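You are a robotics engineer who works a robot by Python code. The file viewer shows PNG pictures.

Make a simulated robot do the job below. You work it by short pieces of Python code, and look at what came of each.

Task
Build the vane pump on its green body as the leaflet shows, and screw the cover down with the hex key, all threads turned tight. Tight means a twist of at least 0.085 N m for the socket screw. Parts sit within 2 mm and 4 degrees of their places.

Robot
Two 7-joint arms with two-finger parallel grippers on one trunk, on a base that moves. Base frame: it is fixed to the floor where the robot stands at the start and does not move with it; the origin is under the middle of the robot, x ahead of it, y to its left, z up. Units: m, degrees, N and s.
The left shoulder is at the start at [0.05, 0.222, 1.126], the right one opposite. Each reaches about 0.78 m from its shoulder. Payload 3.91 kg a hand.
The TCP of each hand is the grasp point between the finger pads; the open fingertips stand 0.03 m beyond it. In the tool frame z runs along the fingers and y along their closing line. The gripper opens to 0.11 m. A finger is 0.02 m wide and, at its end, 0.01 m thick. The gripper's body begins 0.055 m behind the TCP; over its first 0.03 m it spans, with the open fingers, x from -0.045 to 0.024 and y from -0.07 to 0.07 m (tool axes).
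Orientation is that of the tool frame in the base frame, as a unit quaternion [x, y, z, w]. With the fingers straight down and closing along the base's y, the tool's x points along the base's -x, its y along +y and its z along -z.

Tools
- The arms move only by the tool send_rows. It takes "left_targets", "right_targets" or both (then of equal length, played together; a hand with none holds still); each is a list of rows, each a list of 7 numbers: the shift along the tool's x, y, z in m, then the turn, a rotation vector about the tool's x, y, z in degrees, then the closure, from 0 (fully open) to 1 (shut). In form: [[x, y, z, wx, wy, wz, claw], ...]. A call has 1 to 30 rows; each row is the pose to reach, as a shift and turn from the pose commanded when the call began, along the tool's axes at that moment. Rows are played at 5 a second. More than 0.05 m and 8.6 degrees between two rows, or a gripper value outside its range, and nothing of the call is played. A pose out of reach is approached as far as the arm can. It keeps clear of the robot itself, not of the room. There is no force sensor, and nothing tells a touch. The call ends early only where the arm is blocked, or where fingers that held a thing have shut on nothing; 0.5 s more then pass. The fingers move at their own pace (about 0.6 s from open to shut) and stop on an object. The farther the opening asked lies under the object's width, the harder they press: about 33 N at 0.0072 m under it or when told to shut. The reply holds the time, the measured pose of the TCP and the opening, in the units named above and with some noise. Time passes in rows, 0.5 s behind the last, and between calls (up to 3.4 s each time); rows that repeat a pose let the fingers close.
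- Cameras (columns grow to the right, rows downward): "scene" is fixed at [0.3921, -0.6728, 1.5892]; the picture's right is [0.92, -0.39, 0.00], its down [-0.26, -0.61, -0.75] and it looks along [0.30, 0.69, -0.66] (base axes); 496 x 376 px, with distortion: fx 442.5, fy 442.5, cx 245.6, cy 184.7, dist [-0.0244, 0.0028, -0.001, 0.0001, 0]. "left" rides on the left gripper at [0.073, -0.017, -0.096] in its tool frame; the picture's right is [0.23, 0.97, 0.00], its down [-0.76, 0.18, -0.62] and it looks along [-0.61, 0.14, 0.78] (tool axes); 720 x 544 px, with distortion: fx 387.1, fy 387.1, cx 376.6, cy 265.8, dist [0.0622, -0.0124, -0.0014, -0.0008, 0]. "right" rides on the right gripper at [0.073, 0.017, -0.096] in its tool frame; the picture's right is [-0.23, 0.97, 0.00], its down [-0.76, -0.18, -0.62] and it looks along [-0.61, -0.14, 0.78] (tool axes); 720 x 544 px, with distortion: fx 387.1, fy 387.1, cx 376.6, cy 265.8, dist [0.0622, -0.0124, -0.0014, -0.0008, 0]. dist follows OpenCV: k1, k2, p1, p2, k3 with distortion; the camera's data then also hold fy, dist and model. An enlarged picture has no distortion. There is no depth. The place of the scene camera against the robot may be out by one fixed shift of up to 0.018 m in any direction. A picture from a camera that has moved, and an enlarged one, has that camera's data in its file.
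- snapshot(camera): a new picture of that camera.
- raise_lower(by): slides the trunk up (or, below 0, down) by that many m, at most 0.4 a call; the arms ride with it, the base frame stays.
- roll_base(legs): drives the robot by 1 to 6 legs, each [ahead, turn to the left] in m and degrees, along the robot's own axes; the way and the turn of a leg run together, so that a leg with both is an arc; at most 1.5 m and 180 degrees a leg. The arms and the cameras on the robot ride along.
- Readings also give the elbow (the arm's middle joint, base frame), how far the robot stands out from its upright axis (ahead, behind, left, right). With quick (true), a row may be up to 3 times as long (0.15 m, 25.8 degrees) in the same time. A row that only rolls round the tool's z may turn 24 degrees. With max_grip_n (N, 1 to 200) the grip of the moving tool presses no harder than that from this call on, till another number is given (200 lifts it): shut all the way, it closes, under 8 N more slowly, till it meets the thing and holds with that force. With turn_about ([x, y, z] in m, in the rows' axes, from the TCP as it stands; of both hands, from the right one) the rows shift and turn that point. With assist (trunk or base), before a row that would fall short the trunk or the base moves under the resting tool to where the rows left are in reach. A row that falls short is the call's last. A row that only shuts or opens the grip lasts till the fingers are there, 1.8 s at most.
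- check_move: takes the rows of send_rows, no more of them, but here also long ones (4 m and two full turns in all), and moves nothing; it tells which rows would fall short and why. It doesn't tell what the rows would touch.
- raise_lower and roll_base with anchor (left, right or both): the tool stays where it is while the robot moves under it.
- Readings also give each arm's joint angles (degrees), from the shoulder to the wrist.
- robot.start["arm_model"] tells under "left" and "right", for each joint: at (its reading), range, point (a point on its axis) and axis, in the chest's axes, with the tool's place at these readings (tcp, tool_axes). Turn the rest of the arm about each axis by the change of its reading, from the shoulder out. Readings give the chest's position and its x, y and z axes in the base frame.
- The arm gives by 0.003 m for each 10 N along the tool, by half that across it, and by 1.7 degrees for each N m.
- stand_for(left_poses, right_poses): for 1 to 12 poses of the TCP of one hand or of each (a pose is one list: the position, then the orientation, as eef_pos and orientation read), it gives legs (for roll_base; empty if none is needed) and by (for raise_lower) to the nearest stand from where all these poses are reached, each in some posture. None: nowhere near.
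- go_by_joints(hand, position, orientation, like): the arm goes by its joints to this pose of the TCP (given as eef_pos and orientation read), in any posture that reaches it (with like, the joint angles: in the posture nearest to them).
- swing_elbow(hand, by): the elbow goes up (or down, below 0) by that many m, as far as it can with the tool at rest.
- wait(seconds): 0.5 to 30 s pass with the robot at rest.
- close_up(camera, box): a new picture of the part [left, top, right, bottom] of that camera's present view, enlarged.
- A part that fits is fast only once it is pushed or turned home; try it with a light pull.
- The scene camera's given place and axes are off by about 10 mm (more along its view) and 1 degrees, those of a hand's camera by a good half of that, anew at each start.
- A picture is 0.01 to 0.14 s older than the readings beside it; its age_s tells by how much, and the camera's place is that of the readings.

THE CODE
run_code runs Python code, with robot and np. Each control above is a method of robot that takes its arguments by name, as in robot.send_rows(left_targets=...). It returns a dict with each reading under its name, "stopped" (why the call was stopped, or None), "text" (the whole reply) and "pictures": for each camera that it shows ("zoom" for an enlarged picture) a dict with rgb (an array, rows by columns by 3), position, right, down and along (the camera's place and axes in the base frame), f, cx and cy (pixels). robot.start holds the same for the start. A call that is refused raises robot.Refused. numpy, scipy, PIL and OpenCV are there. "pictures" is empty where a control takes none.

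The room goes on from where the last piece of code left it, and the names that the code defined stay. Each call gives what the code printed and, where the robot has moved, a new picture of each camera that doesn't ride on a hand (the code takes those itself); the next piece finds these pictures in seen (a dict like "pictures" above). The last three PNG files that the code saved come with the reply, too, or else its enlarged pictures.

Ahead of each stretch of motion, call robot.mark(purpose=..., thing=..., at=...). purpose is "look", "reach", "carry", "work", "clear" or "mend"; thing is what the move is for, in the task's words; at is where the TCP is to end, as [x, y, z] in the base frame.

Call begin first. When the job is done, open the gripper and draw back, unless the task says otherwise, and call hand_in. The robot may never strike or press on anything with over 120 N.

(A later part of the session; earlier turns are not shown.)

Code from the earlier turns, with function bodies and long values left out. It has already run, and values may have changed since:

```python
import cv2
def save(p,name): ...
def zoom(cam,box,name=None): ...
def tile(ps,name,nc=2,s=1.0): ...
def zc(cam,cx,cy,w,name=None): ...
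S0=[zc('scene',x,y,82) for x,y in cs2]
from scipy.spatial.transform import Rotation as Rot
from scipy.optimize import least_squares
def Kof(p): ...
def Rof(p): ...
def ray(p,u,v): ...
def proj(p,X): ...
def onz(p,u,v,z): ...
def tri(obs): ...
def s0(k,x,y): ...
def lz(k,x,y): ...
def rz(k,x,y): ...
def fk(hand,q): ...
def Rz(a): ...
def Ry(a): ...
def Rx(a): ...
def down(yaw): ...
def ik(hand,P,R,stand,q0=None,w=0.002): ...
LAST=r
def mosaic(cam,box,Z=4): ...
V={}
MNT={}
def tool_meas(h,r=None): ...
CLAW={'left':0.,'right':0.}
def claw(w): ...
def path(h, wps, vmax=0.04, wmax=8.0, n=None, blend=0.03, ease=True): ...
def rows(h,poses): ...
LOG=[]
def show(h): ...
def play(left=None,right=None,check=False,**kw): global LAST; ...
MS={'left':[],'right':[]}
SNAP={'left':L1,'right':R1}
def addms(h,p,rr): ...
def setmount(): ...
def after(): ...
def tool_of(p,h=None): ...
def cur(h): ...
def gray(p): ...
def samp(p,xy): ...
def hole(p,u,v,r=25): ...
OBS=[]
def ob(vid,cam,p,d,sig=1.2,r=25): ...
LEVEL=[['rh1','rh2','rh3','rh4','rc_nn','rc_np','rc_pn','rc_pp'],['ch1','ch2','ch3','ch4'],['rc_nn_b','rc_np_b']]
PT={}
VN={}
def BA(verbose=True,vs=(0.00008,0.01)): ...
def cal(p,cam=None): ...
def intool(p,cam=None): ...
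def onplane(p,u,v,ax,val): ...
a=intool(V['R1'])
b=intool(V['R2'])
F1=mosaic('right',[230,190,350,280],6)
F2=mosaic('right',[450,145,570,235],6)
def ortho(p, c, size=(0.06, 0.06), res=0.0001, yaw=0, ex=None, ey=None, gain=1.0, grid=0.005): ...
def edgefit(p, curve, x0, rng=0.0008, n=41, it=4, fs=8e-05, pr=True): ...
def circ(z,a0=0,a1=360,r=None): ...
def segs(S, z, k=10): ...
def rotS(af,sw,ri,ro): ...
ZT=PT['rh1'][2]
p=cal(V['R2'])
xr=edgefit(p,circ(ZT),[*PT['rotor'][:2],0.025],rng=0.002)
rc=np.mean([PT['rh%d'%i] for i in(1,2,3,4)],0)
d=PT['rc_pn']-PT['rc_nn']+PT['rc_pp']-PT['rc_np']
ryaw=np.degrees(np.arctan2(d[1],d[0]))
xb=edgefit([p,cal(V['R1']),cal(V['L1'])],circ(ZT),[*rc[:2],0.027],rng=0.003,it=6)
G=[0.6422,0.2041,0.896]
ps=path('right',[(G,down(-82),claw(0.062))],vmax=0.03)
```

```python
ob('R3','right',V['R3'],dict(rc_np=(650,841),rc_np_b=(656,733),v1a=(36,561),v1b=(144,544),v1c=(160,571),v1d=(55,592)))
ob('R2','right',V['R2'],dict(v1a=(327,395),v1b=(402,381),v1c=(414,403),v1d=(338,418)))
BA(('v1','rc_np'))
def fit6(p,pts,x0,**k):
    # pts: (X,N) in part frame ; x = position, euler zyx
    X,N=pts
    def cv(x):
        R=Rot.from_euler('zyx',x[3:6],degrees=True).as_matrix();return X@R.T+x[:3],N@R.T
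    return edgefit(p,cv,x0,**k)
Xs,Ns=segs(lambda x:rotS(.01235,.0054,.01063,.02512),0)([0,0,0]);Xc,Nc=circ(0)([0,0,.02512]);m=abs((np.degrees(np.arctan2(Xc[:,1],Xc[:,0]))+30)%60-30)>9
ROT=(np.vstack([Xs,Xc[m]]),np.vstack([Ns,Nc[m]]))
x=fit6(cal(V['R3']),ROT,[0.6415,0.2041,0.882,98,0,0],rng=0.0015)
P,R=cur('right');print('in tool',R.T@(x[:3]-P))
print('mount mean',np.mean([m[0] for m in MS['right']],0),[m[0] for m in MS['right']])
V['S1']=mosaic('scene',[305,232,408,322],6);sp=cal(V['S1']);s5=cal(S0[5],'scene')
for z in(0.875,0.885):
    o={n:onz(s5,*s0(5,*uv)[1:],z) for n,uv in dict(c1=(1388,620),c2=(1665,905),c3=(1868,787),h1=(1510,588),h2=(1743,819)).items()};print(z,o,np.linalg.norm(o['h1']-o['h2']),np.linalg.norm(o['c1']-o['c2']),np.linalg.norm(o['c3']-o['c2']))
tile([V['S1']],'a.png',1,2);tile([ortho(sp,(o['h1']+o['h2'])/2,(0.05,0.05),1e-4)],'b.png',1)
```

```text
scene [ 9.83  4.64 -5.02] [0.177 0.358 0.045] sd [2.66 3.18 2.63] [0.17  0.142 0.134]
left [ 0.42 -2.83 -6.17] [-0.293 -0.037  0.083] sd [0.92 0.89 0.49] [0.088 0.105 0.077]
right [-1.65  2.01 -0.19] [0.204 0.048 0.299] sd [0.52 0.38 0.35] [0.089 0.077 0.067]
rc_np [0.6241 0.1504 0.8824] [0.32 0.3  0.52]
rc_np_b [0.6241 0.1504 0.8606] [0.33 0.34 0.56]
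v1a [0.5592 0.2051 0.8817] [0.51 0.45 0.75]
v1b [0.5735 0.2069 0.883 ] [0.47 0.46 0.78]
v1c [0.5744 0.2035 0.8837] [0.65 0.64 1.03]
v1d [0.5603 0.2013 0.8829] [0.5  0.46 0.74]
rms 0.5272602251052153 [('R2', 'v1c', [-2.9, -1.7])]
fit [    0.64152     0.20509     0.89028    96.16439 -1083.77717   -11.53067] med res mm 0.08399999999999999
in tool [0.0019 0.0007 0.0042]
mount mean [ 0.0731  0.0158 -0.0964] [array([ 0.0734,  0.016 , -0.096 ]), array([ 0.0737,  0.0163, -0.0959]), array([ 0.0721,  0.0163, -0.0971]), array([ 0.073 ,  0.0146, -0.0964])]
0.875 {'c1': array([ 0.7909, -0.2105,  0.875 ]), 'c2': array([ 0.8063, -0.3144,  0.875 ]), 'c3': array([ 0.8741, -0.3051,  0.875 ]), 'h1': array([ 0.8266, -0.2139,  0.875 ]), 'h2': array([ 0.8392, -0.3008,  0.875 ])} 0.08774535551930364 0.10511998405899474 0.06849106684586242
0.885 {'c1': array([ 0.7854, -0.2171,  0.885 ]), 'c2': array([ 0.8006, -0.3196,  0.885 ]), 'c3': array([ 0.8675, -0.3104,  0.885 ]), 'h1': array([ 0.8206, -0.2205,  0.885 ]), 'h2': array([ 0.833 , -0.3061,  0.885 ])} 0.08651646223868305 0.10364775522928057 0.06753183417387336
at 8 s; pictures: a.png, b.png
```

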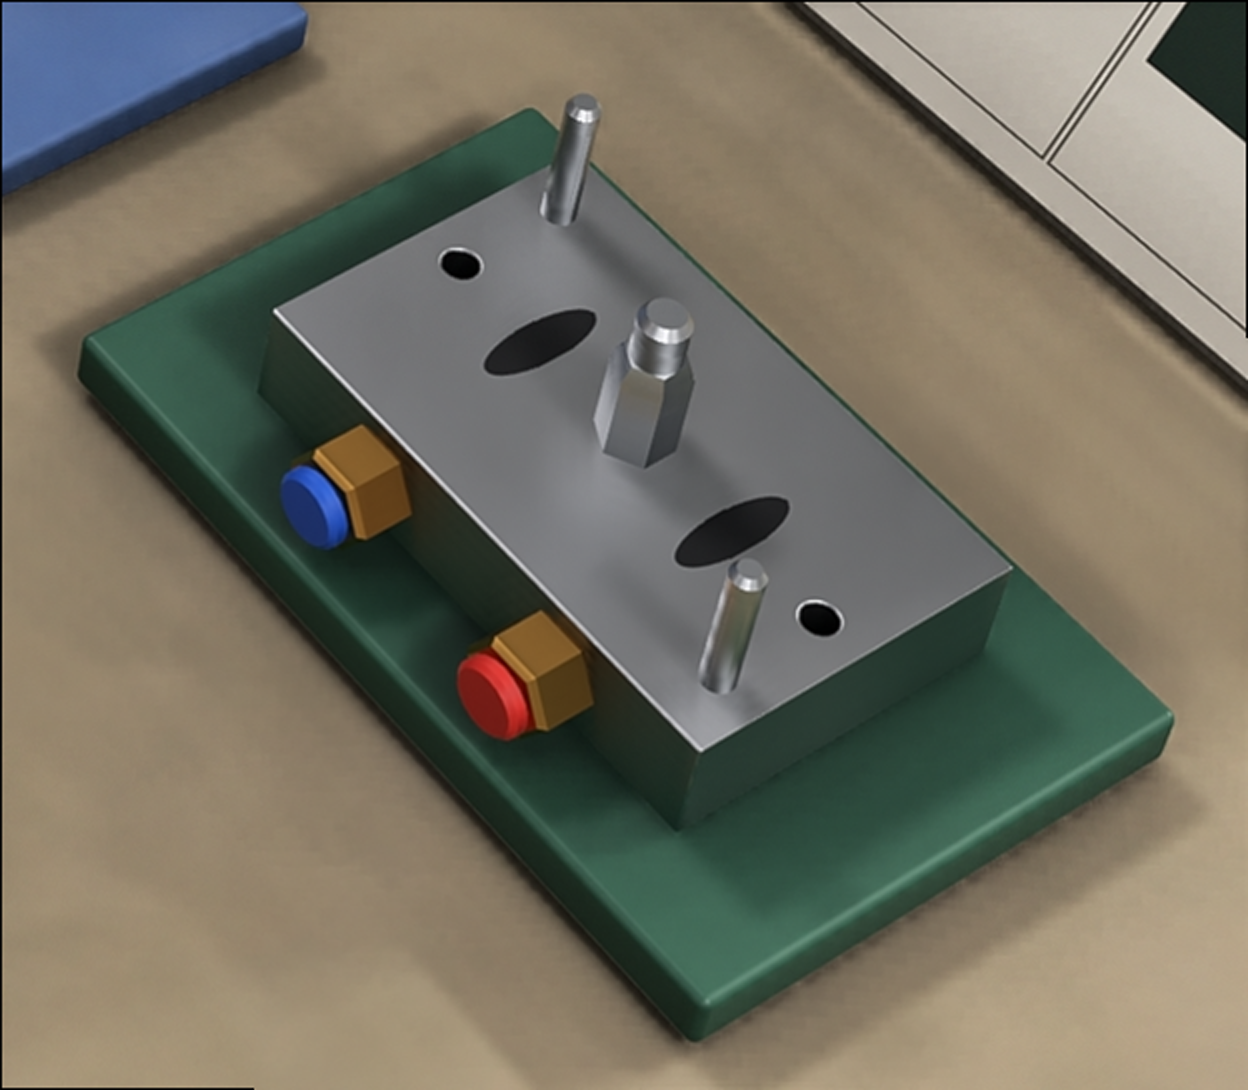

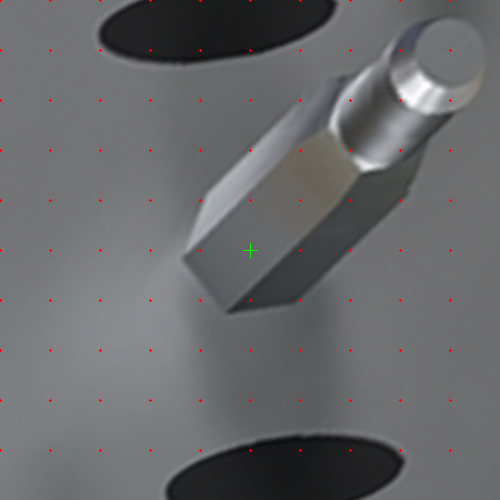

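```python
def pnp(p,X,uv,x0,fixtilt=False):
    X=np.array(X,float);uv=np.array(uv,float)
    def f(x):
        R=Rot.from_euler('zyx',x[3:6],degrees=True).as_matrix();return np.r_[(proj(p,X@R.T+x[:3])-uv).ravel(),(x[4:]-x0[4:])*(100 if fixtilt else 0)]
    s=least_squares(f,x0,x_scale=[.001]*3+[1]*3);print('pnp',np.array2string(s.x,precision=5),'rms',np.sqrt((s.fun**2).mean()).round(2));return s.x
def edgefit(p,curve,x0,rng=0.0008,n=41,it=4,fs=0.00008,pr=True,xs=None):
    x=np.array(x0,float);ps=p if isinstance(p,list) else [p]
    for k in range(it):
        X,Nn=curve(x);s=np.linspace(-rng,rng,n);D=[]
        for q in ps:
            uv=proj(q,(X[:,None]+Nn[:,None]*s[None,:,None]).reshape(-1,3)).reshape(len(X),n,2)
            g=np.linalg.norm(np.gradient(samp(q,uv),axis=1),axis=2);m=g.max(1,keepdims=True);j=g.argmax(1)
            w=np.clip(g-0.6*m,0,None)*(abs(np.arange(n)[None]-j[:,None])<n//5);d=(w*s).sum(1)/(w.sum(1)+1e-9)
            E=X+Nn*d[:,None];T=np.cross(Nn,getattr(curve,'nrm',[0,0,1]));pl=np.cross(E-q['position'],T);pl/=np.linalg.norm(pl,axis=1)[:,None]
            D.append((q['position'],pl,np.linalg.norm(E-q['position'],axis=1),np.clip(m[:,0]/np.percentile(m,50),0,1)))
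        def f(y):
            Y,M=curve(y);return np.concatenate([((Y-o)*pl).sum(1)/np.linalg.norm(Y-o,axis=1)*L*w for o,pl,L,w in D])/fs
        so=least_squares(f,x,loss='cauchy',x_scale='jac',f_scale=max(1,3-k));x=so.x;rng=max(rng*0.7,min(rng,0.0004))
    if pr: print('fit',np.array2string(x,precision=5),'med res mm',round(np.median(abs(so.fun))*fs*1000,3))
    return x
a_=np.sqrt(.02512**2-.0027**2)
def slotpts(i): return [Rz(60*i)@v for v in([.01063,.0027,0],[.01063,-.0027,0],[a_,.0027,0],[a_,-.0027,0])]
p=cal(V['R3'])
x=pnp(p,slotpts(0)+slotpts(3)+slotpts(2),[(704,443),(753,433),(670,322),(724,309),(792,587),(747,595),(815,675),(771,682),(698,584),(667,556),(617,648),(583,622)],np.array([0.6415,0.2041,0.882,98,0,0]))
x=fit6(p,ROT,x);P,R=cur('right');print('in tool',R.T@(x[:3]-P))
x=fit6(cal(V['R2']),ROT,[0.6422,0.2041,0.882,98,0,0])
tile([ortho(cal(V['R2']),[0.567,0.204,0.8822],(.03,.03),5e-5,gain=1.5),ortho(cal(V['R3']),[0.567,0.204,0.8822],(.03,.03),5e-5,gain=1.5),ortho(cal(V['R1']),[0.567,0.204,0.8822],(.03,.03),5e-5)],'a.png',3)
```

```text
pnp [ 0.6421   0.20355  0.88217 97.89516  0.01942  0.20054] rms 0.64
fit [ 0.64203  0.20359  0.88212 97.89127  0.07511  0.11473] med res mm 0.036
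in tool [0.0003 0.001  0.0123]
fit [ 0.64292  0.20421  0.88241 97.96139  0.20459 -0.02124] med res mm 0.042
at 8 s; pictures: a.png
```

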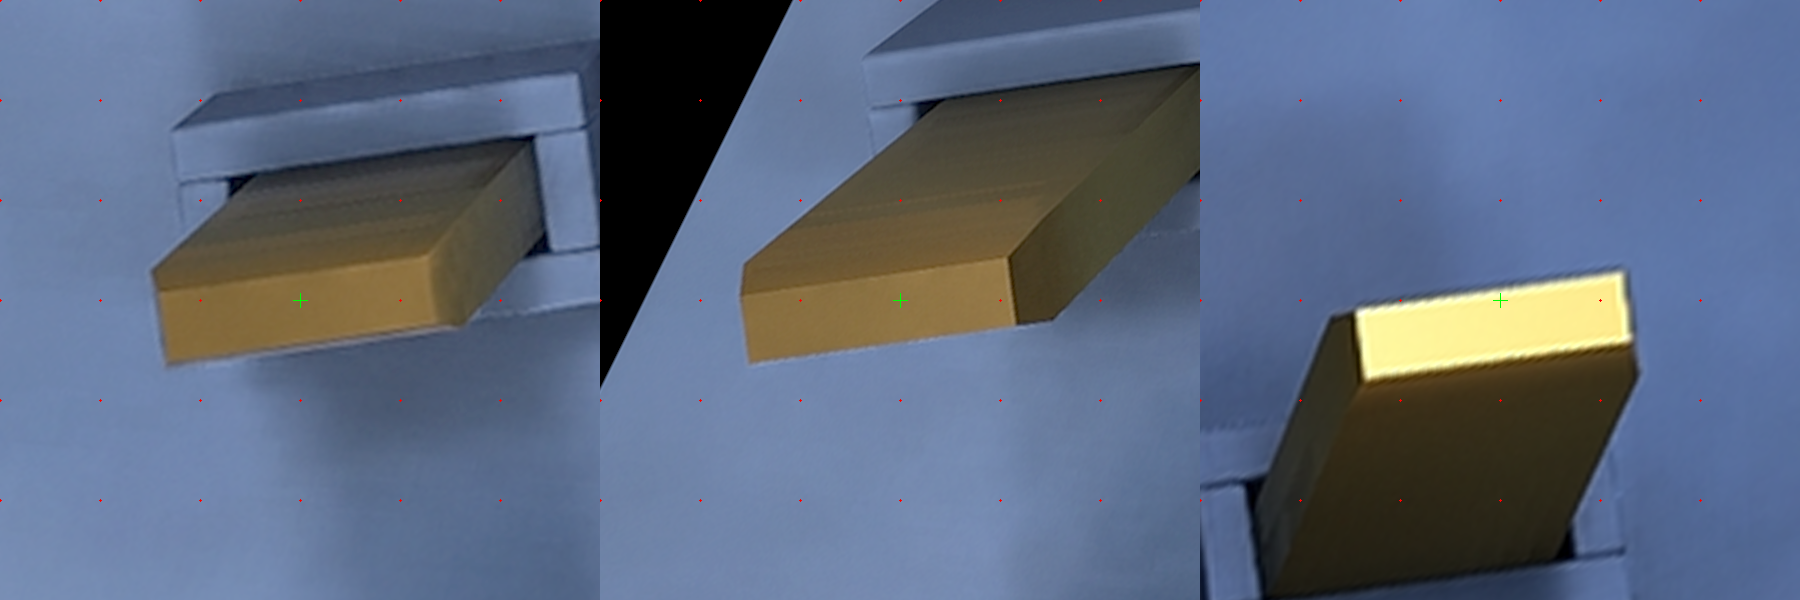

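```python
OBS[:]=[o for o in OBS if not o[3].startswith('v1')]
def o2p(p,c,u,v,size,res,yaw=0):
    W,H=int(round(size[0]/res)),int(round(size[1]/res));return tuple(proj(p,np.array(c)+Rz(yaw)@[(u-W//2)*res,-(v-H//2)*res,0])[0])
for vid,uv in dict(R2=[(160,293),(428,255),(437,324),(167,364)],R3=[(141,294),(407,257),(416,325),(149,363)],R1=[(156,309),(423,271),(432,342),(165,381)]).items():
    ob(vid,'right',V[vid],{'v1':o2p(cal(V[vid]),[0.567,0.204,0.8822],*np.mean(uv,0),(.03,.03),5e-5)},sig=0.7)
BA(('v1','rc_np','rot'))
x=fit6(cal(V['R3']),ROT,[0.6420,0.2036,0.882,97.9,0,0]);P,R=cur('right');print('in tool',R.T@(x[:3]-P))
G=[0.828,-0.262,1.035]
robot.mark(purpose='carry',thing='rotor',at=G)
ps=path('right',[([0.641,0.203,0.95],down(-82)),([0.68,0.11,1.01],down(-82)),(G,down(-82))],vmax=0.045)
play(right=ps)
V['R4']=mosaic('right',[230,0,560,260],5);save(V['R4'],'a.png');print(V['R4']['rgb'].shape)
```

```text
scene [ 9.64  5.23 -3.55] [0.252 0.354 0.062] sd [2.66 3.15 2.57] [0.168 0.142 0.133]
left [-0.09 -1.99 -6.46] [-0.266  0.059  0.123] sd [0.9  0.85 0.49] [0.086 0.1   0.075]
right [-1.97  2.12 -0.09] [0.191 0.167 0.353] sd [0.51 0.37 0.35] [0.088 0.067 0.063]
rc_np [0.6242 0.1508 0.8831] [0.32 0.28 0.49]
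rc_np_b [0.6242 0.1507 0.8613] [0.34 0.32 0.54]
rotor [0.6425 0.2044 0.8828] [0.34 0.27 0.64]
v1 [0.5667 0.2036 0.8826] [0.31 0.27 0.44]
rms 0.48375873160212524 []
fit [ 0.64198  0.20343  0.88214 97.92268 -0.05082  0.09356] med res mm 0.036
in tool [0.0001 0.001  0.0123]
t 10.6 stopped stopped in row 12 (right hand): the held thing left the tool; the commanded pose is now the measured one
right P [ 0.7935 -0.1769  1.031 ] ypr [-81.89   0.26   0.01] w 0.0001 q [107.9, 49.7, -101.2, 71.7, -79.7, 96.1, -61.5]
   err mm [-34.54  85.09  -3.99]
(1275, 1635, 3)
at 11 s; pictures: scene, a.png
```

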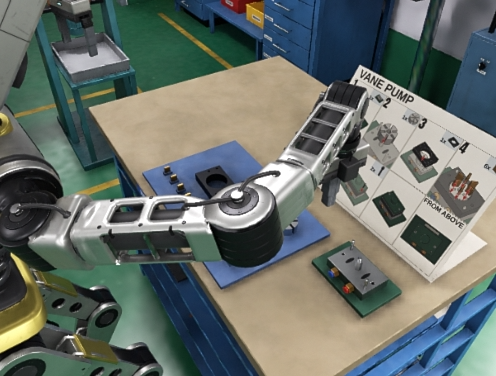

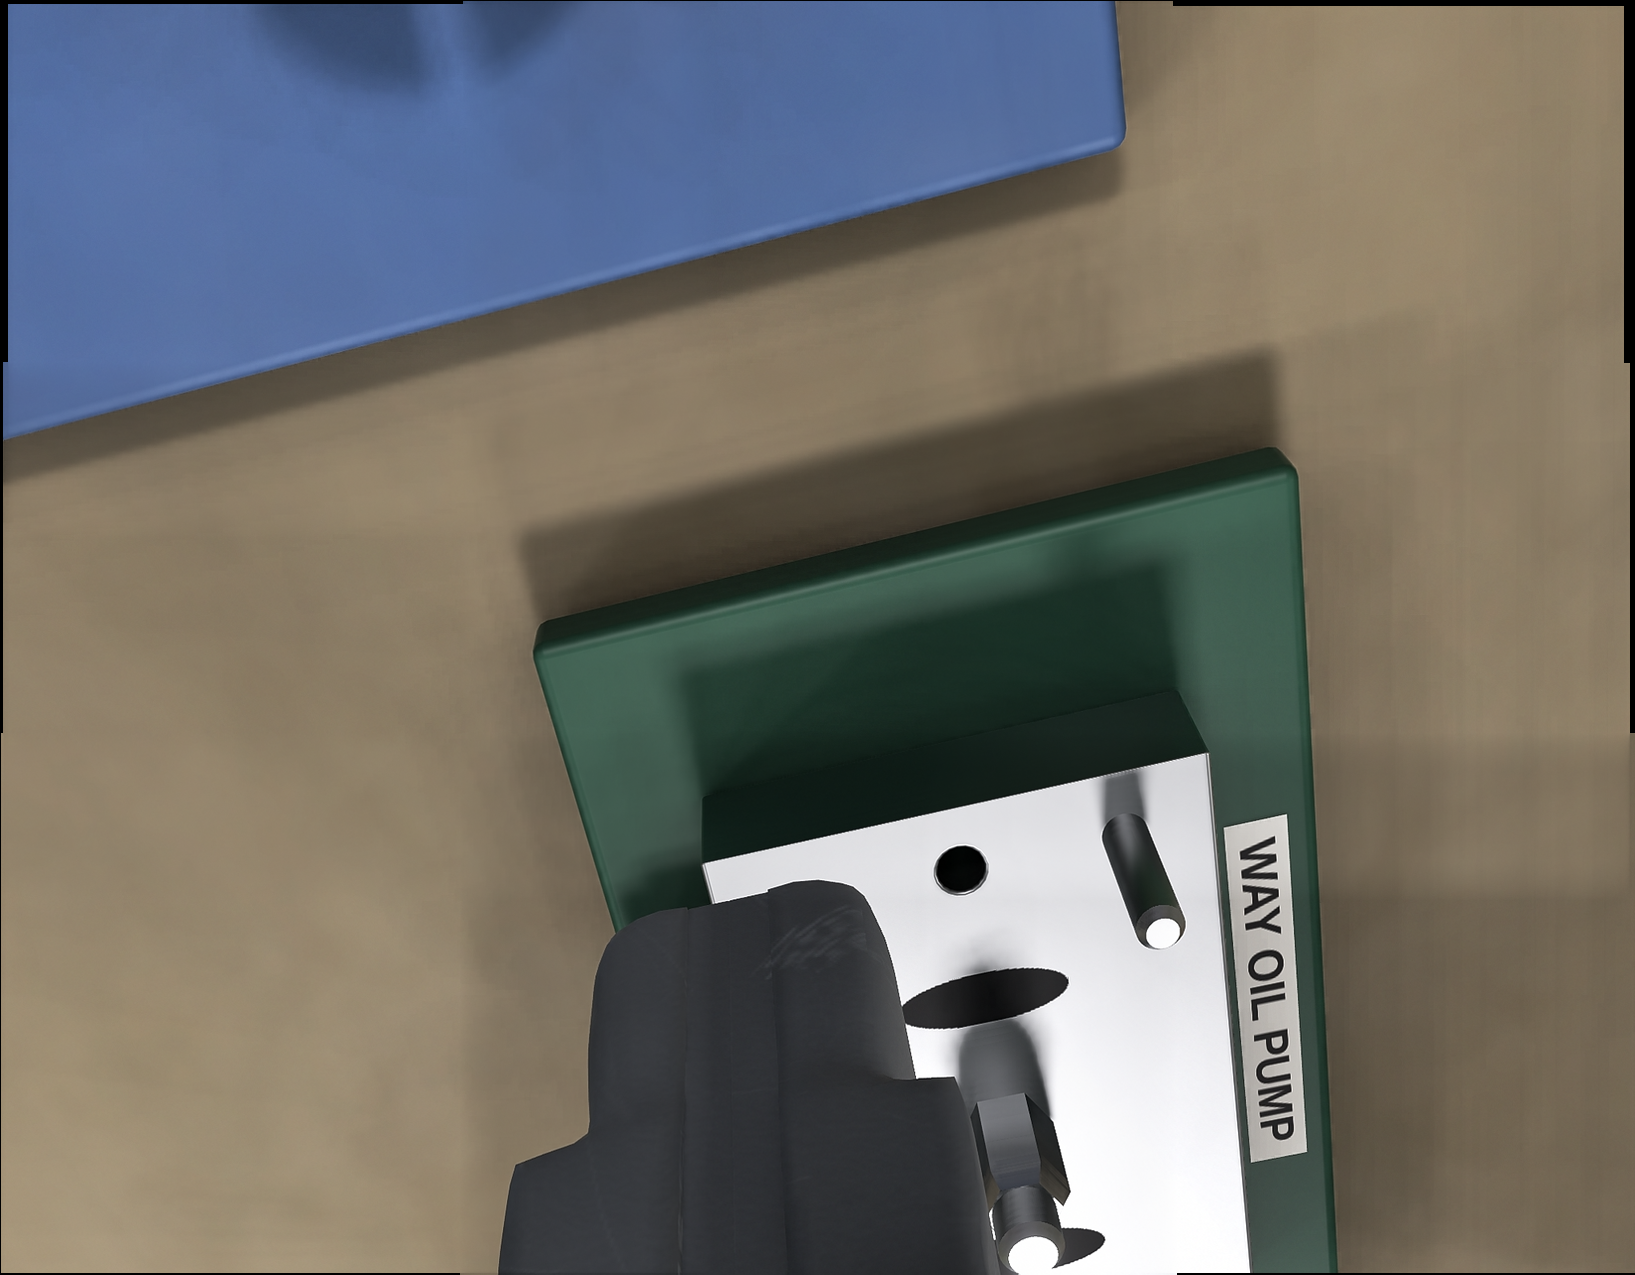

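```python
print(LAST['text'])
V['R4b']=mosaic('right',[350,130,520,335],6)
S2=zc('scene',292,222,82);tile([S2,zc('scene',200,185,110)],'a.png',2,1.6)
tile([SNAP['right'],SNAP['left']],'b.png');save(V['R4b'],'c.png')
```

```text
time: 10.6
left_eef_pos: [0.4412, 0.4696, 1.1397]
left_orientation: [-0.218, 0.976, 0.0, 0.0]
left_gripper_width: 0.11
left_joint angles: [136.3, 72.1, -104.3, 104.7, -68.0, 115.0, -134.4]
left_elbow: [0.1936, 0.5425, 1.2041]
right_eef_pos: [0.7942, -0.1749, 1.0313]
right_orientation: [0.655, 0.756, 0.0, -0.002]
right_gripper_width: 0.0001
right_joint angles: [107.9, 49.7, -101.2, 71.7, -79.7, 96.1, -61.5]
right_elbow: [0.5519, -0.3327, 1.1848]
right joints allow a turn about the tool's z of: [230.0, -110.0]
trunk travel left (down, up): [-0.367, 0.115]
robot x, y, heading: [0.1968, 0.0266, 15.1]
stands out: [0.58, 0.293, 0.564, 0.499]
chest position: [0.1988, 0.0259, 1.1251]
chest axes: [[0.965, 0.2622, 0.0], [-0.2622, 0.965, -0.0004], [-0.0001, 0.0004, 1.0]]
stopped in row 12 (right hand): the held thing left the tool; the commanded pose is now the measured one
at 11 s; pictures: a.png, b.png, c.png
```

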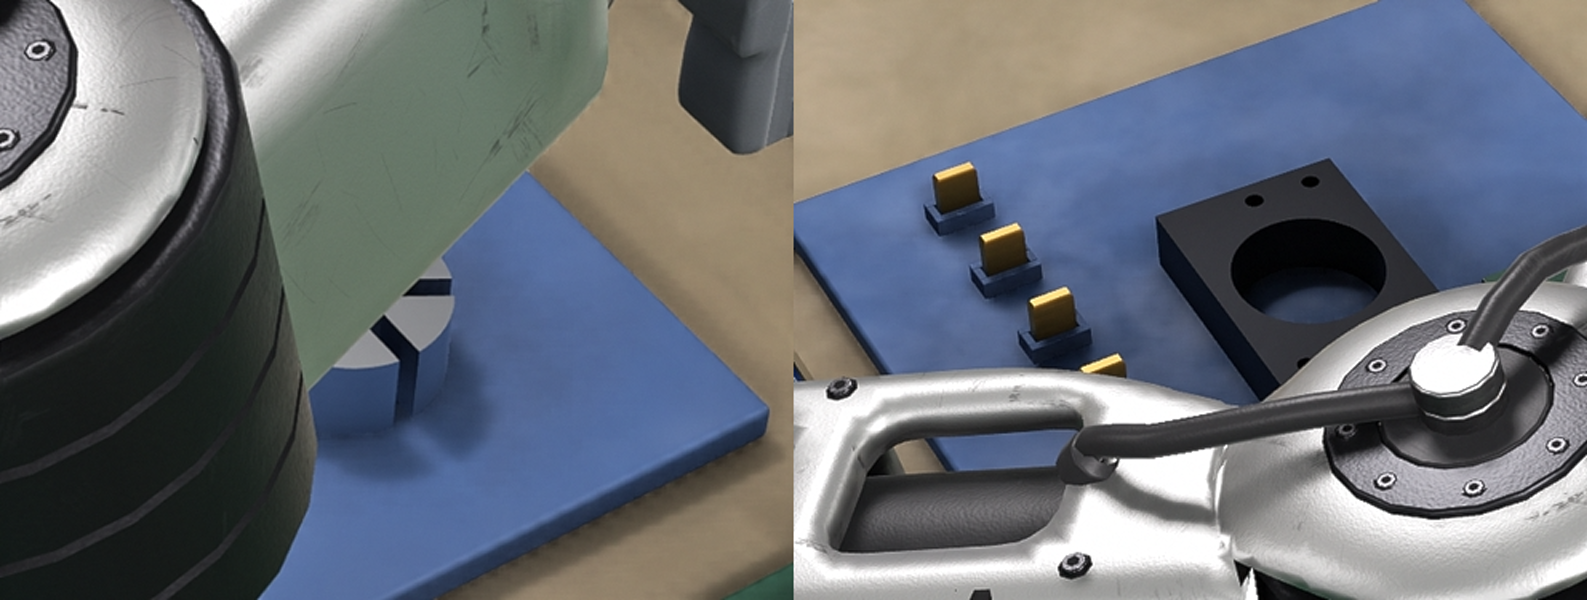

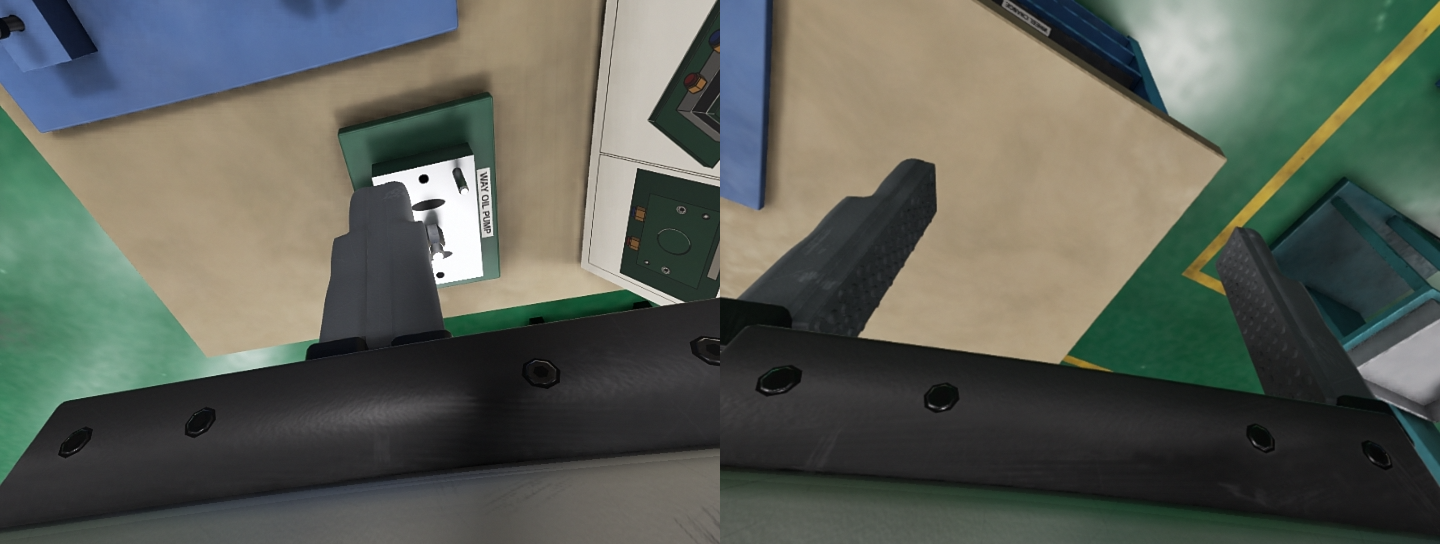

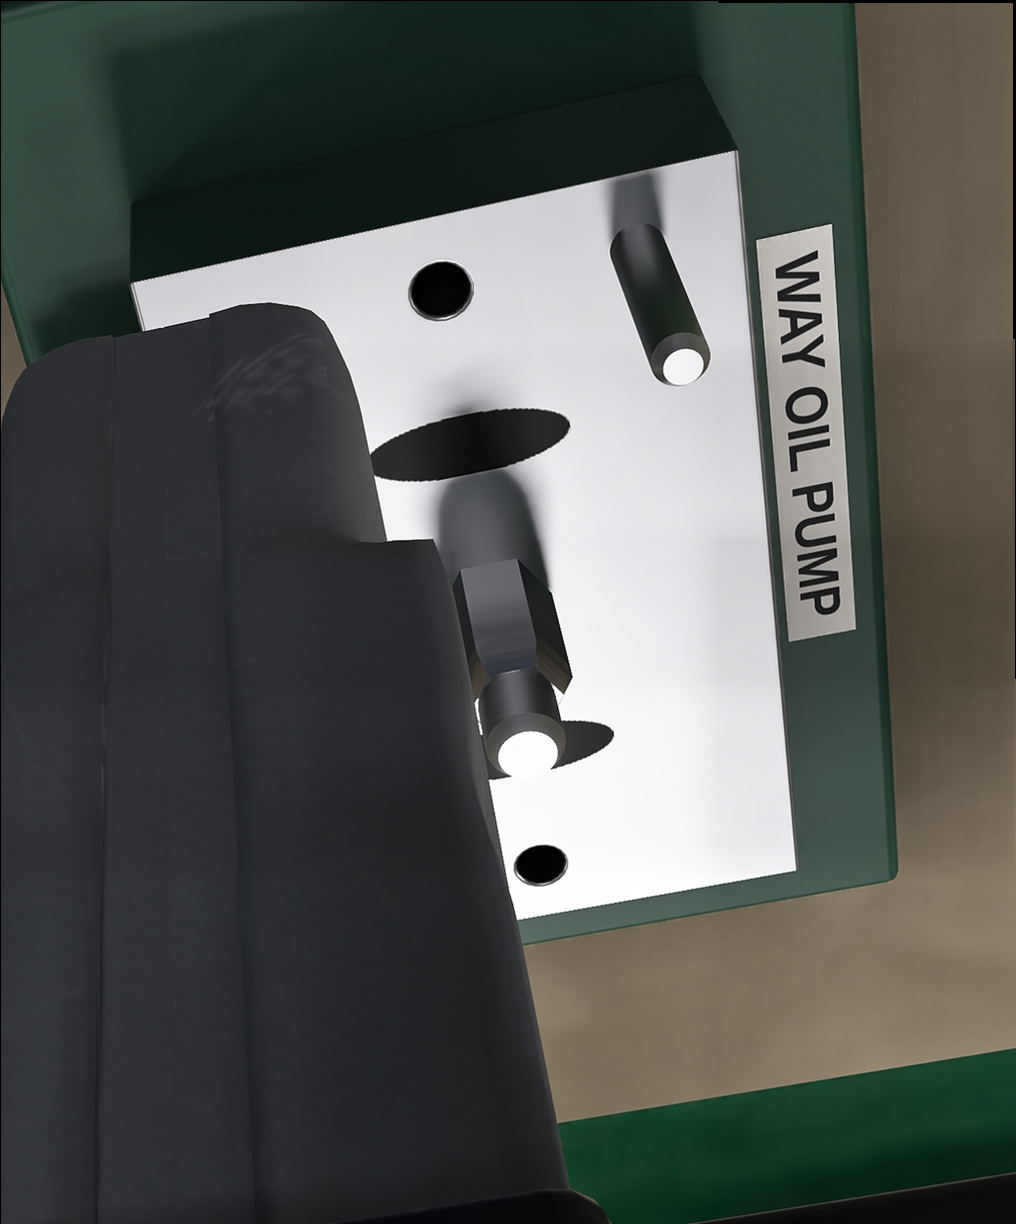

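```python
ob('R4','right',V['R4b'],dict(bH1=(441,290.5),bH2=(541,865),bc_np=(131,283),bc_pp=(738,151),bc_pn=(798,871),bp1=(684,366),bs=(527.5,754)))
ob('S','scene',V['S1'],{k:((u+.5)/2-.5,(v+.5)/2-.5) for k,(u,v) in dict(bH1=(461,264),bH2=(820,618),bc_np=(274,310),bc_nn=(699,751),bc_pn=(1012,568),bp1=(583,103),bs=(665,313)).items()},sig=0.8)
LEVEL.append(['bH1','bH2','bc_np','bc_pp','bc_pn','bc_nn'])
BA('b')
print(np.linalg.norm(PT['bH1']-PT['bH2']),np.linalg.norm(PT['bc_pp']-PT['bc_pn']),np.linalg.norm(PT['bc_pp']-PT['bc_np']))
s2=cal(S2,'scene');pp=[onz(s2,u/1.6,v/1.6,0.8826) for u,v in[(444,258),(453,279),(455,295),(446,326),(420,349),(400,358),(360,366),(332,365),(387,315),(372,327)]];pp=np.array(pp);print(pp)
c=least_squares(lambda c:np.linalg.norm(pp[:8,:2]-c,axis=1)-.0251,[0.73,-0.07]).x;print(c,[np.degrees(np.arctan2(*(m-c)[::-1])) for m in(pp[1:3,:2].mean(0),pp[4:6,:2].mean(0))])
b=intool(V['R4b']);print([onplane(b,*uv,0,0.0105) for uv in[(113,338),(211,317),(100,1100),(250,1100)]])
```

```text
scene [11.06  2.67 -6.68] [0.115 0.294 0.119] sd [2.39 2.34 1.61] [0.128 0.129 0.115]
left [-0.23 -1.98 -6.53] [-0.272  0.072  0.108] sd [0.89 0.83 0.49] [0.081 0.098 0.068]
right [-2.04  2.07 -0.13] [0.166 0.166 0.337] sd [0.5  0.37 0.34] [0.082 0.066 0.059]
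bH1 [ 0.8197 -0.222   0.8876] [0.29 0.35 0.89]
bH2 [ 0.832  -0.3073  0.8876] [0.3  0.52 0.89]
bc_nn [ 0.7997 -0.3207  0.8876] [0.42 0.53 0.89]
bc_np [ 0.7851 -0.2179  0.8876] [0.28 0.33 0.89]
bc_pn [ 0.8666 -0.3115  0.8876] [0.33 0.55 0.89]
bc_pp [ 0.8519 -0.2085  0.8876] [0.33 0.34 0.89]
bp1 [ 0.8416 -0.2187  0.9156] [0.33 0.4  0.89]
bs [ 0.8258 -0.2643  0.9189] [0.3  0.46 0.82]
rms 0.47646202390825393 []
0.08622460216100171 0.10406518621118144 0.06747163649275988
[[ 0.7849 -0.0878  0.8826]
 [ 0.7835 -0.0946  0.8826]
 [ 0.7815 -0.0994  0.8826]
 [ 0.7749 -0.1072  0.8826]
 [ 0.766  -0.1112  0.8826]
 [ 0.7605 -0.1119  0.8826]
 [ 0.751  -0.1105  0.8826]
 [ 0.7454 -0.1077  0.8826]
 [ 0.7641 -0.0988  0.8826]
 [ 0.7592 -0.1008  0.8826]]
[ 0.7597 -0.087 ] [np.float64(-23.707037782083347), np.float64(-81.78030509283253)]
[array([ 0.0105, -0.002 ,  0.0287]), array([0.0105, 0.004 , 0.0286]), array([ 0.0105, -0.0019, -0.0346]), array([ 0.0105,  0.0039, -0.0359])]
at 11 s; pictures: none, as the robot has not moved
```

```python
MNT['right']=(np.array([0.0732,0.0158,-0.096]),MNT['right'][1]);MNT['left']=(np.mean([m[0] for m in MS['left']],0),MNT['left'][1]);print(MNT['left'][0])
CMD={'right':cur('right'),'left':cur('left')};ERR=[]
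def play(left=None,right=None,check=False,base=None,**kw):
    # base 'cmd': rows from the tracked commanded pose; else from the measured pose
    global LAST
    a={}
    for h,ps in (('left',left),('right',right)):
        if ps:
            P0_,R0_=CMD[h] if base=='cmd' else cur(h)
            a[h+'_targets']=[[float(x) for x in np.r_[R0_.T@(np.array(P)-P0_),Rot.from_matrix(R0_.T@R).as_rotvec(degrees=True),c]] for P,R,c in ps]
    if check: print(robot.check_move(**a)['text']);return
    r=robot.send_rows(**a,**kw);LAST=r;LOG.append((a,{k:v for k,v in r.items() if k!='pictures'}))
    after()
    print('t',r['time'],'stopped',r['stopped'],[l for l in r['text'].split('\n') if not l.startswith(('time','left_','right_','trunk t','robot x','stands','chest'))])
    for h,ps in (('left',left),('right',right)):
        if ps:
            w=a[h+'_targets'][-1];P0_,R0_=CMD[h];CMD[h]=(P0_+R0_@w[:3],R0_@Rot.from_rotvec(w[3:6],degrees=True).as_matrix())
            if r['stopped']: CMD[h]=cur(h)
            CLAW[h]=ps[-1][2];show(h);print('   err mm',((cur(h)[0]-ps[-1][0])*1000).round(2),'meas-cmd',((cur(h)[0]-CMD[h][0])*1000).round(2),Rot.from_matrix(cur(h)[1]@CMD[h][1].T).as_rotvec(degrees=True).round(2))
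    return r
G=[0.760,-0.087,0.955]
robot.mark(purpose='mend',thing='rotor',at=G)
play(right=path('right',[(G,down(-112.5),claw(0.064))],vmax=0.035))
V['R5']=mosaic('right',[60,0,600,330],3);save(V['R5'],'a.png')
```

```text
[ 0.0728 -0.0155 -0.0972]
t 12.6 stopped None ["right joints allow a turn about the tool's z of: [190.0, -150.0]"]
right P [ 0.7597 -0.0867  0.9529] ypr [-112.77   -0.05    0.17] w 0.064 q [100.6, 44.3, -103.0, 83.6, -81.8, 85.2, -14.1]
   err mm [-0.31  0.3  -2.12] meas-cmd [-0.31  0.3  -2.12] [ 0.17 -0.05 -0.27]
at 13 s; pictures: scene, a.png
```

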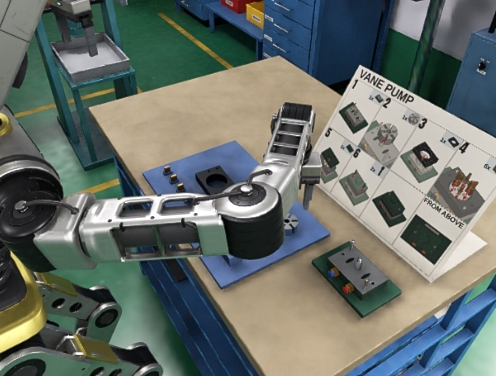

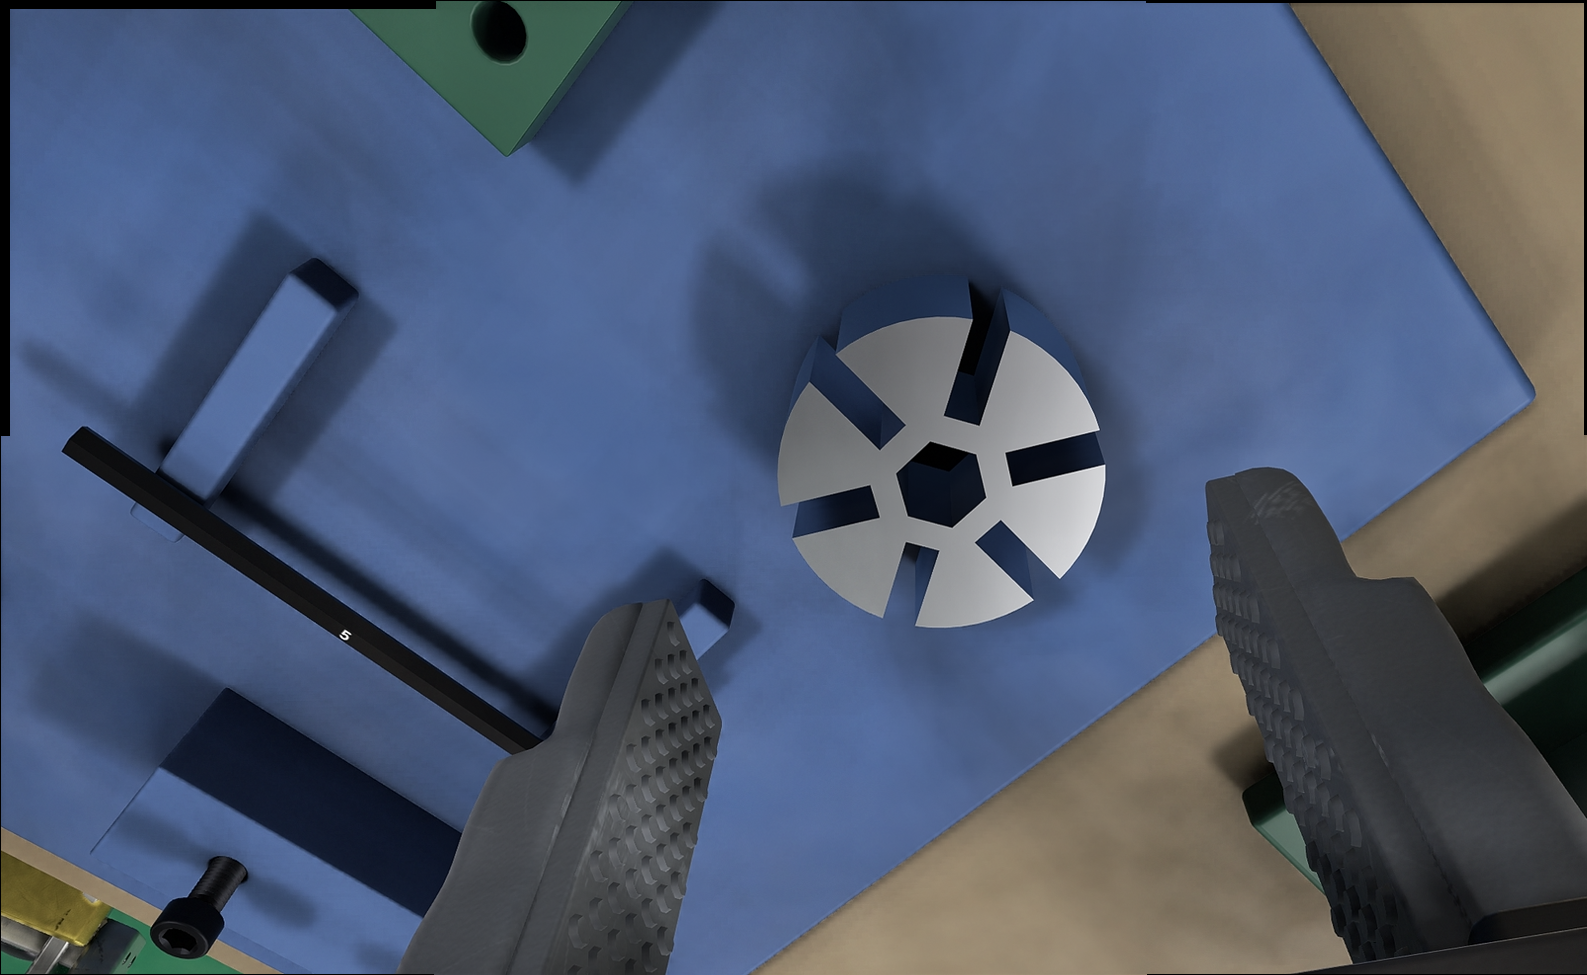

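```python
p=cal(V['R5']);print(proj(p,[PT['ch3'],PT['scrA']]))
OBS.append(('R5','right',V['R5'],'ch3',499,31.5,1.5));OBS.append(('R5','right',V['R5'],'scrA',180,939,1.2))
BA(False)
p=cal(V['R5']);c=onz(p,941,485,0.8825);x=fit6(p,ROT,[*c,97.5,0,0])
G=np.array([x[0],x[1],0.8942]);yw=x[3]-210
assert abs(yw+112.5)<4 and np.linalg.norm(G[:2]-[0.76,-0.087])<0.005
robot.mark(purpose='mend',thing='rotor',at=G.tolist())
ps=path('right',[(G,down(yw),claw(0.062))],vmax=0.025);ps.append((ps[-1][0],ps[-1][1],1.0))
play(right=ps)
V['R6']=mosaic('right',[270,100,490,310],3);P,R=cur('right');x6=fit6(cal(V['R6']),ROT,[*P[:2],0.8824,x[3],0,0],rng=0.0015,it=6);print('in tool',R.T@(x6[:3]-P));it6=R.T@(x6[:3]-P)
robot.mark(purpose='mend',thing='rotor',at=(P+[0,0,0.02]).tolist())
play(right=path('right',[(P+[0,0,0.02],down(yw))],vmax=0.012))
V['R7']=mosaic('right',[270,100,490,310],3);P,R=cur('right');x7=fit6(cal(V['R7']),ROT,[*(P+R@it6),x[3],0,0],rng=0.0015,it=6);print('in tool',R.T@(x7[:3]-P))
tile([V['R6'],V['R7']],'a.png')
```

```text
[[ 598.8261 -123.1765]
 [ 176.024   940.4271]]
scene [11.38  3.79 -6.71] [0.149 0.243 0.035] sd [2.36 2.14 1.51] [0.12  0.129 0.115]
left [ 1.45 -1.96 -6.21] [-0.206 -0.089  0.166] sd [0.9  0.84 0.48] [0.082 0.1   0.07 ]
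right [-1.81  1.61 -0.49] [0.238 0.125 0.407] sd [0.45 0.36 0.34] [0.079 0.065 0.056]
rms 8.201875117069976 [('S', 'ch3', [-3.1, 0.1]), ('R5', 'ch3', [60.4, -90.1])]
fit [ 0.75933 -0.08713  0.88174 97.91342  0.07636 -0.06226] med res mm 0.042
t 14.7 stopped None ["right joints allow a turn about the tool's z of: [190.0, -150.0]"]
right P [ 0.76   -0.0856  0.8948] ypr [-111.64   -0.08    0.1 ] w 0.0493 q [95.8, 43.7, -106.8, 83.2, -84.2, 77.8, -15.1]
   err mm [0.62 1.48 0.64] meas-cmd [ 0.36  1.96 -1.49] [ 0.27 -0.13  0.18]
fit [ 0.76025 -0.08555  0.88252 97.92314 -0.02113  0.1156 ] med res mm 0.043
in tool [0.0002 0.0002 0.0123]
t 15.7 stopped None ["right joints allow a turn about the tool's z of: [190.0, -150.0]"]
right P [ 0.7596 -0.0871  0.9154] ypr [-112.15    0.09   -0.27] w 0.0493 q [97.8, 43.8, -106.0, 83.5, -83.2, 80.6, -14.5]
   err mm [-0.32 -1.45  0.52] meas-cmd [-0.01  0.41 -0.96] [-0.   -0.04  0.12]
fit [ 0.75988 -0.08711  0.90301 97.44067  0.14493 -0.28744] med res mm 0.044
in tool [0.0002 0.0002 0.0123]
at 16 s; pictures: scene, a.png
```

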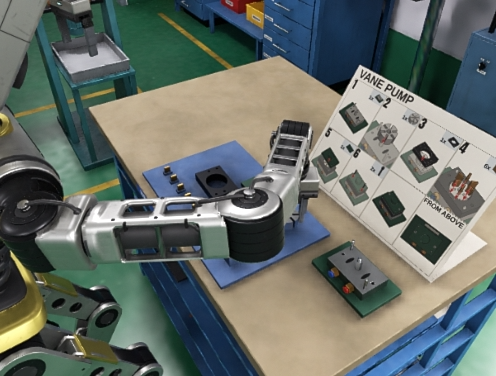

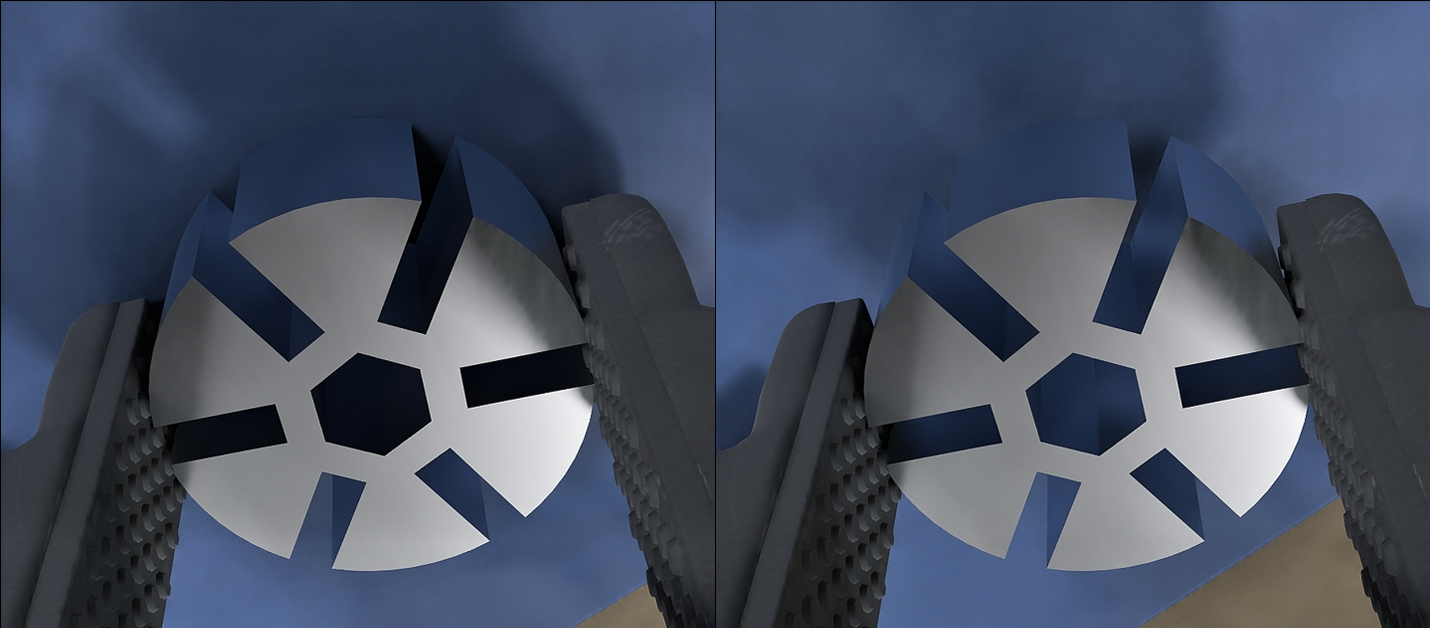

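```python
OBS[:]=[o if not(o[0]=='R5' and o[3]=='ch3') else o[:3]+('ch4',)+o[4:] for o in OBS]
for (a,r),m,ml in zip(LOG,MS['right'][2:],MS['left'][2:]):
    P,R=tool_meas('left',r);cp=P+R@ml[0]
    print(r['time'],'L read',P,'L cam',cp,Rot.from_matrix(R@ml[1].as_matrix()).as_euler('zyx',degrees=True).round(2),r['left_joint angles'],r['chest position'])
for (a,r),m in zip(LOG,MS['right'][2:]):
    P,R=tool_meas('right',r);cp=P+R@m[0];Rt=R@m[1].as_matrix()@MNT['right'][1].T
    print(r['time'],'R read',P,'R cam',cp-Rt@MNT['right'][0],'fk',Rz(15.2)@fk('right',r['right_joint angles'])[0]+[.1987,.0263,1.1253])
BA(False,vs=(0.0005,0.08));print({k:(v[:3]*1000).round(2).tolist()+np.degrees(v[3:]).round(2).tolist() for k,v in VN.items()})
```

```text
5.4 L read [0.4413 0.4693 1.1399] L cam [0.3815 0.4242 1.2378] [-135.25   29.36 -153.61] [136.4, 72.0, -104.2, 104.5, -67.9, 115.1, -134.4] [0.1986, 0.0257, 1.1245]
7.8 L read [0.4415 0.4693 1.1399] L cam [0.3818 0.4242 1.2379] [-135.25   29.35 -153.62] [136.4, 72.0, -104.2, 104.5, -67.9, 115.1, -134.4] [0.1988, 0.0256, 1.1245]
10.6 L read [0.4412 0.4696 1.1397] L cam [0.3815 0.4246 1.2377] [-135.27   29.36 -153.63] [136.3, 72.1, -104.3, 104.7, -68.0, 115.0, -134.4] [0.1988, 0.0259, 1.1251]
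12.6 L read [0.4414 0.4692 1.1399] L cam [0.3817 0.4241 1.2378] [-135.25   29.36 -153.61] [136.3, 72.1, -104.3, 104.6, -68.0, 115.0, -134.4] [0.1989, 0.0256, 1.1251]
14.7 L read [0.4414 0.4692 1.1399] L cam [0.3817 0.4241 1.2379] [-135.25   29.36 -153.6 ] [136.4, 72.0, -104.2, 104.5, -67.9, 115.1, -134.4] [0.1989, 0.0254, 1.124]
15.7 L read [0.4415 0.4693 1.1399] L cam [0.3818 0.4242 1.2378] [-135.25   29.34 -153.61] [136.4, 72.0, -104.2, 104.5, -67.9, 115.1, -134.4] [0.199, 0.0254, 1.1239]
5.4 R read [0.6326 0.201  0.9905] R cam [0.6332 0.2    0.9916] fk [0.6326 0.2011 0.9906]
7.8 R read [0.6434 0.2036 0.894 ] R cam [0.642  0.2033 0.8944] fk [0.6433 0.2045 0.8947]
10.6 R read [ 0.7942 -0.1749  1.0313] R cam [ 0.7944 -0.1768  1.031 ] fk [ 0.7939 -0.1746  1.0292]
12.6 R read [ 0.7607 -0.0848  0.9527] R cam [ 0.7597 -0.0867  0.9529] fk [ 0.7596 -0.0844  0.9522]
14.7 R read [ 0.7588 -0.0864  0.8942] R cam [ 0.76   -0.0856  0.8948] fk [ 0.7593 -0.0855  0.894 ]
15.7 R read [ 0.7595 -0.0852  0.9143] R cam [ 0.7596 -0.0871  0.9154] fk [ 0.7587 -0.0855  0.9141]
scene [10.47  4.3  -5.87] [0.182 0.303 0.052] sd [2.81 2.63 2.52] [0.147 0.161 0.142]
left [ 0.74 -2.71 -6.06] [-0.273  0.011  0.039] sd [1.26 1.2  1.14] [0.14  0.152 0.121]
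right [-2.52  1.82 -0.33] [0.22  0.22  0.304] sd [0.88 0.65 0.55] [0.118 0.12  0.113]
rms 0.30670702026674423 []
{'L0': [-0.05, 0.02, 0.01, -0.01, -0.01, 0.01], 'L1': [0.05, -0.04, -0.06, 0.0, 0.01, -0.01], 'R0': [0.05, 0.03, 0.14, -0.01, -0.02, 0.04], 'R1': [-0.02, 0.22, -0.34, -0.0, 0.02, 0.02], 'R2': [-0.5, -0.15, 0.45, 0.02, -0.04, -0.02], 'R3': [0.61, -0.11, -0.17, 0.0, 0.04, -0.0], 'R4': [-0.15, -0.07, 0.12, -0.0, 0.01, -0.03], 'R5': [0.03, 0.08, -0.16, -0.01, -0.01, -0.0]}
at 16 s; pictures: none, as the robot has not moved
```

```python
def meas2(h):
    P1,R1_=tool_meas(h);P2,R2_=tool_of(SNAP[h],h);return (P1+P2)/2,Rot.from_matrix([R1_,R2_]).mean().as_matrix()
EST={h:meas2(h) for h in MS};VAR={h:[0.0005**2,0.1**2] for h in MS}
EST['right']=(CMD['right'][0]+[0,0.0012,-0.0018],Rot.from_matrix([CMD['right'][1],meas2('right')[1]]).mean().as_matrix());VAR['right']=[0.0003**2,0.07**2]
def cur(h): return EST[h]
def setpose(p,h,P,R):
    p['position']=P+R@MNT[h][0];p['right'],p['down'],p['along']=(R@MNT[h][1]).T;p['cam']=h;return p
def look(h,box,Z=4):
    p=mosaic(h,box,Z);return p if h=='scene' else setpose(p,h,*EST[h])
for k,p in V.items():
    if p['cam']!='scene':
        P2,R2_=tool_of(p);setpose(p,p['cam'],(P2+p['tp'])/2,Rot.from_matrix([R2_,Rot.from_quat(p['tq']).as_matrix()]).mean().as_matrix())
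DEV={}
def play(left=None,right=None,check=False,upd=True,**kw):
    global LAST
    a={h+'_targets':rows(h,ps) for h,ps in (('left',left),('right',right)) if ps}
    if check: print(robot.check_move(**a)['text']);return
    r=robot.send_rows(**a,**kw);LAST=r;LOG.append((a,{k:v for k,v in r.items() if k!='pictures'}))
    after()
    print('t',r['time'],'stopped',r['stopped'],[l for l in r['text'].split('\n') if not l.startswith(('time','left_','right_','trunk t','robot x','stands','chest'))])
    for h,ps in (('left',left),('right',right)):
        if not ps: continue
        P,R=np.array(ps[-1][0],float),ps[-1][1];Pm,Rm=meas2(h)
        d=np.linalg.norm(P-EST[h][0])+0.1*Rot.from_matrix(R@EST[h][1].T).magnitude()
        e=Pm-P;er=Rot.from_matrix(Rm@R.T).as_rotvec(degrees=True);DEV[h]=(e,er)
        if r['stopped']: EST[h]=(Pm,Rm);VAR[h]=[0.001**2,0.15**2]
        else:
            v=VAR[h];v[0]+=(0.002*d)**2+0.00003**2;v[1]+=(0.25*d)**2+0.005**2
            k0,k1=(v[0]/(v[0]+0.0005**2),v[1]/(v[1]+0.1**2)) if upd else (0,0)
            EST[h]=(P+k0*e,Rot.from_rotvec(k1*er,degrees=True).as_matrix()@R);v[0]*=1-k0;v[1]*=1-k1
        CLAW[h]=ps[-1][2];show(h);print('   meas-aim mm',(e*1000).round(2),'deg',er.round(2))
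    return r
BA('b',vs=(0.0004,0.07))
B=(PT['bH1']+PT['bH2'])/2;G=np.array([B[0],B[1],0.962])
robot.mark(purpose='carry',thing='rotor',at=G.tolist())
play(right=path('right',[([0.772,-0.12,0.968],down(-112)),([B[0]-0.005,B[1]+0.015,0.968],down(-111.5)),(G,down(-111.5))],vmax=0.028))
V['R8']=look('right',[150,0,620,320],4);V['S8']=look('scene',[315,215,400,300],6);save(V['R8'],'a.png');tile([V['S8']],'b.png',1,1.6)
```

```text
scene [10.74  4.57 -4.41] [ 0.217  0.306 -0.007] sd [2.68 2.53 2.32] [0.142 0.152 0.137]
left [ 0.26 -2.86 -5.25] [-0.337  0.059  0.021] sd [1.18 1.12 1.03] [0.132 0.142 0.11 ]
right [-2.14  2.08 -0.12] [0.189 0.202 0.292] sd [0.8  0.59 0.5 ] [0.111 0.111 0.101]
bH1 [ 0.8199 -0.2209  0.8873] [0.72 0.62 1.16]
bH2 [ 0.8324 -0.3062  0.8873] [0.73 0.78 1.15]
bc_nn [ 0.8    -0.3197  0.8873] [0.72 0.77 1.16]
bc_np [ 0.7852 -0.217   0.8873] [0.66 0.58 1.15]
bc_pn [ 0.8669 -0.3103  0.8873] [0.81 0.84 1.16]
bc_pp [ 0.8521 -0.2074  0.8873] [0.81 0.64 1.16]
bp1 [ 0.8417 -0.2177  0.9153] [0.77 0.65 1.11]
bs [ 0.826  -0.2633  0.9186] [0.71 0.69 1.06]
rms 0.31793151156063476 []
t 18.1 stopped None ["right joints allow a turn about the tool's z of: [220.0, -120.0]"]
right P [ 0.8261 -0.2641  0.9618] ypr [-111.52    0.03    0.08] w 0.0493 q [99.9, 53.4, -102.5, 59.0, -82.4, 89.1, -48.4]
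   meas-aim mm [ 0.05 -1.   -0.4 ] deg [ 0.18  0.07 -0.05]
at 18 s; pictures: scene, a.png, b.png
```

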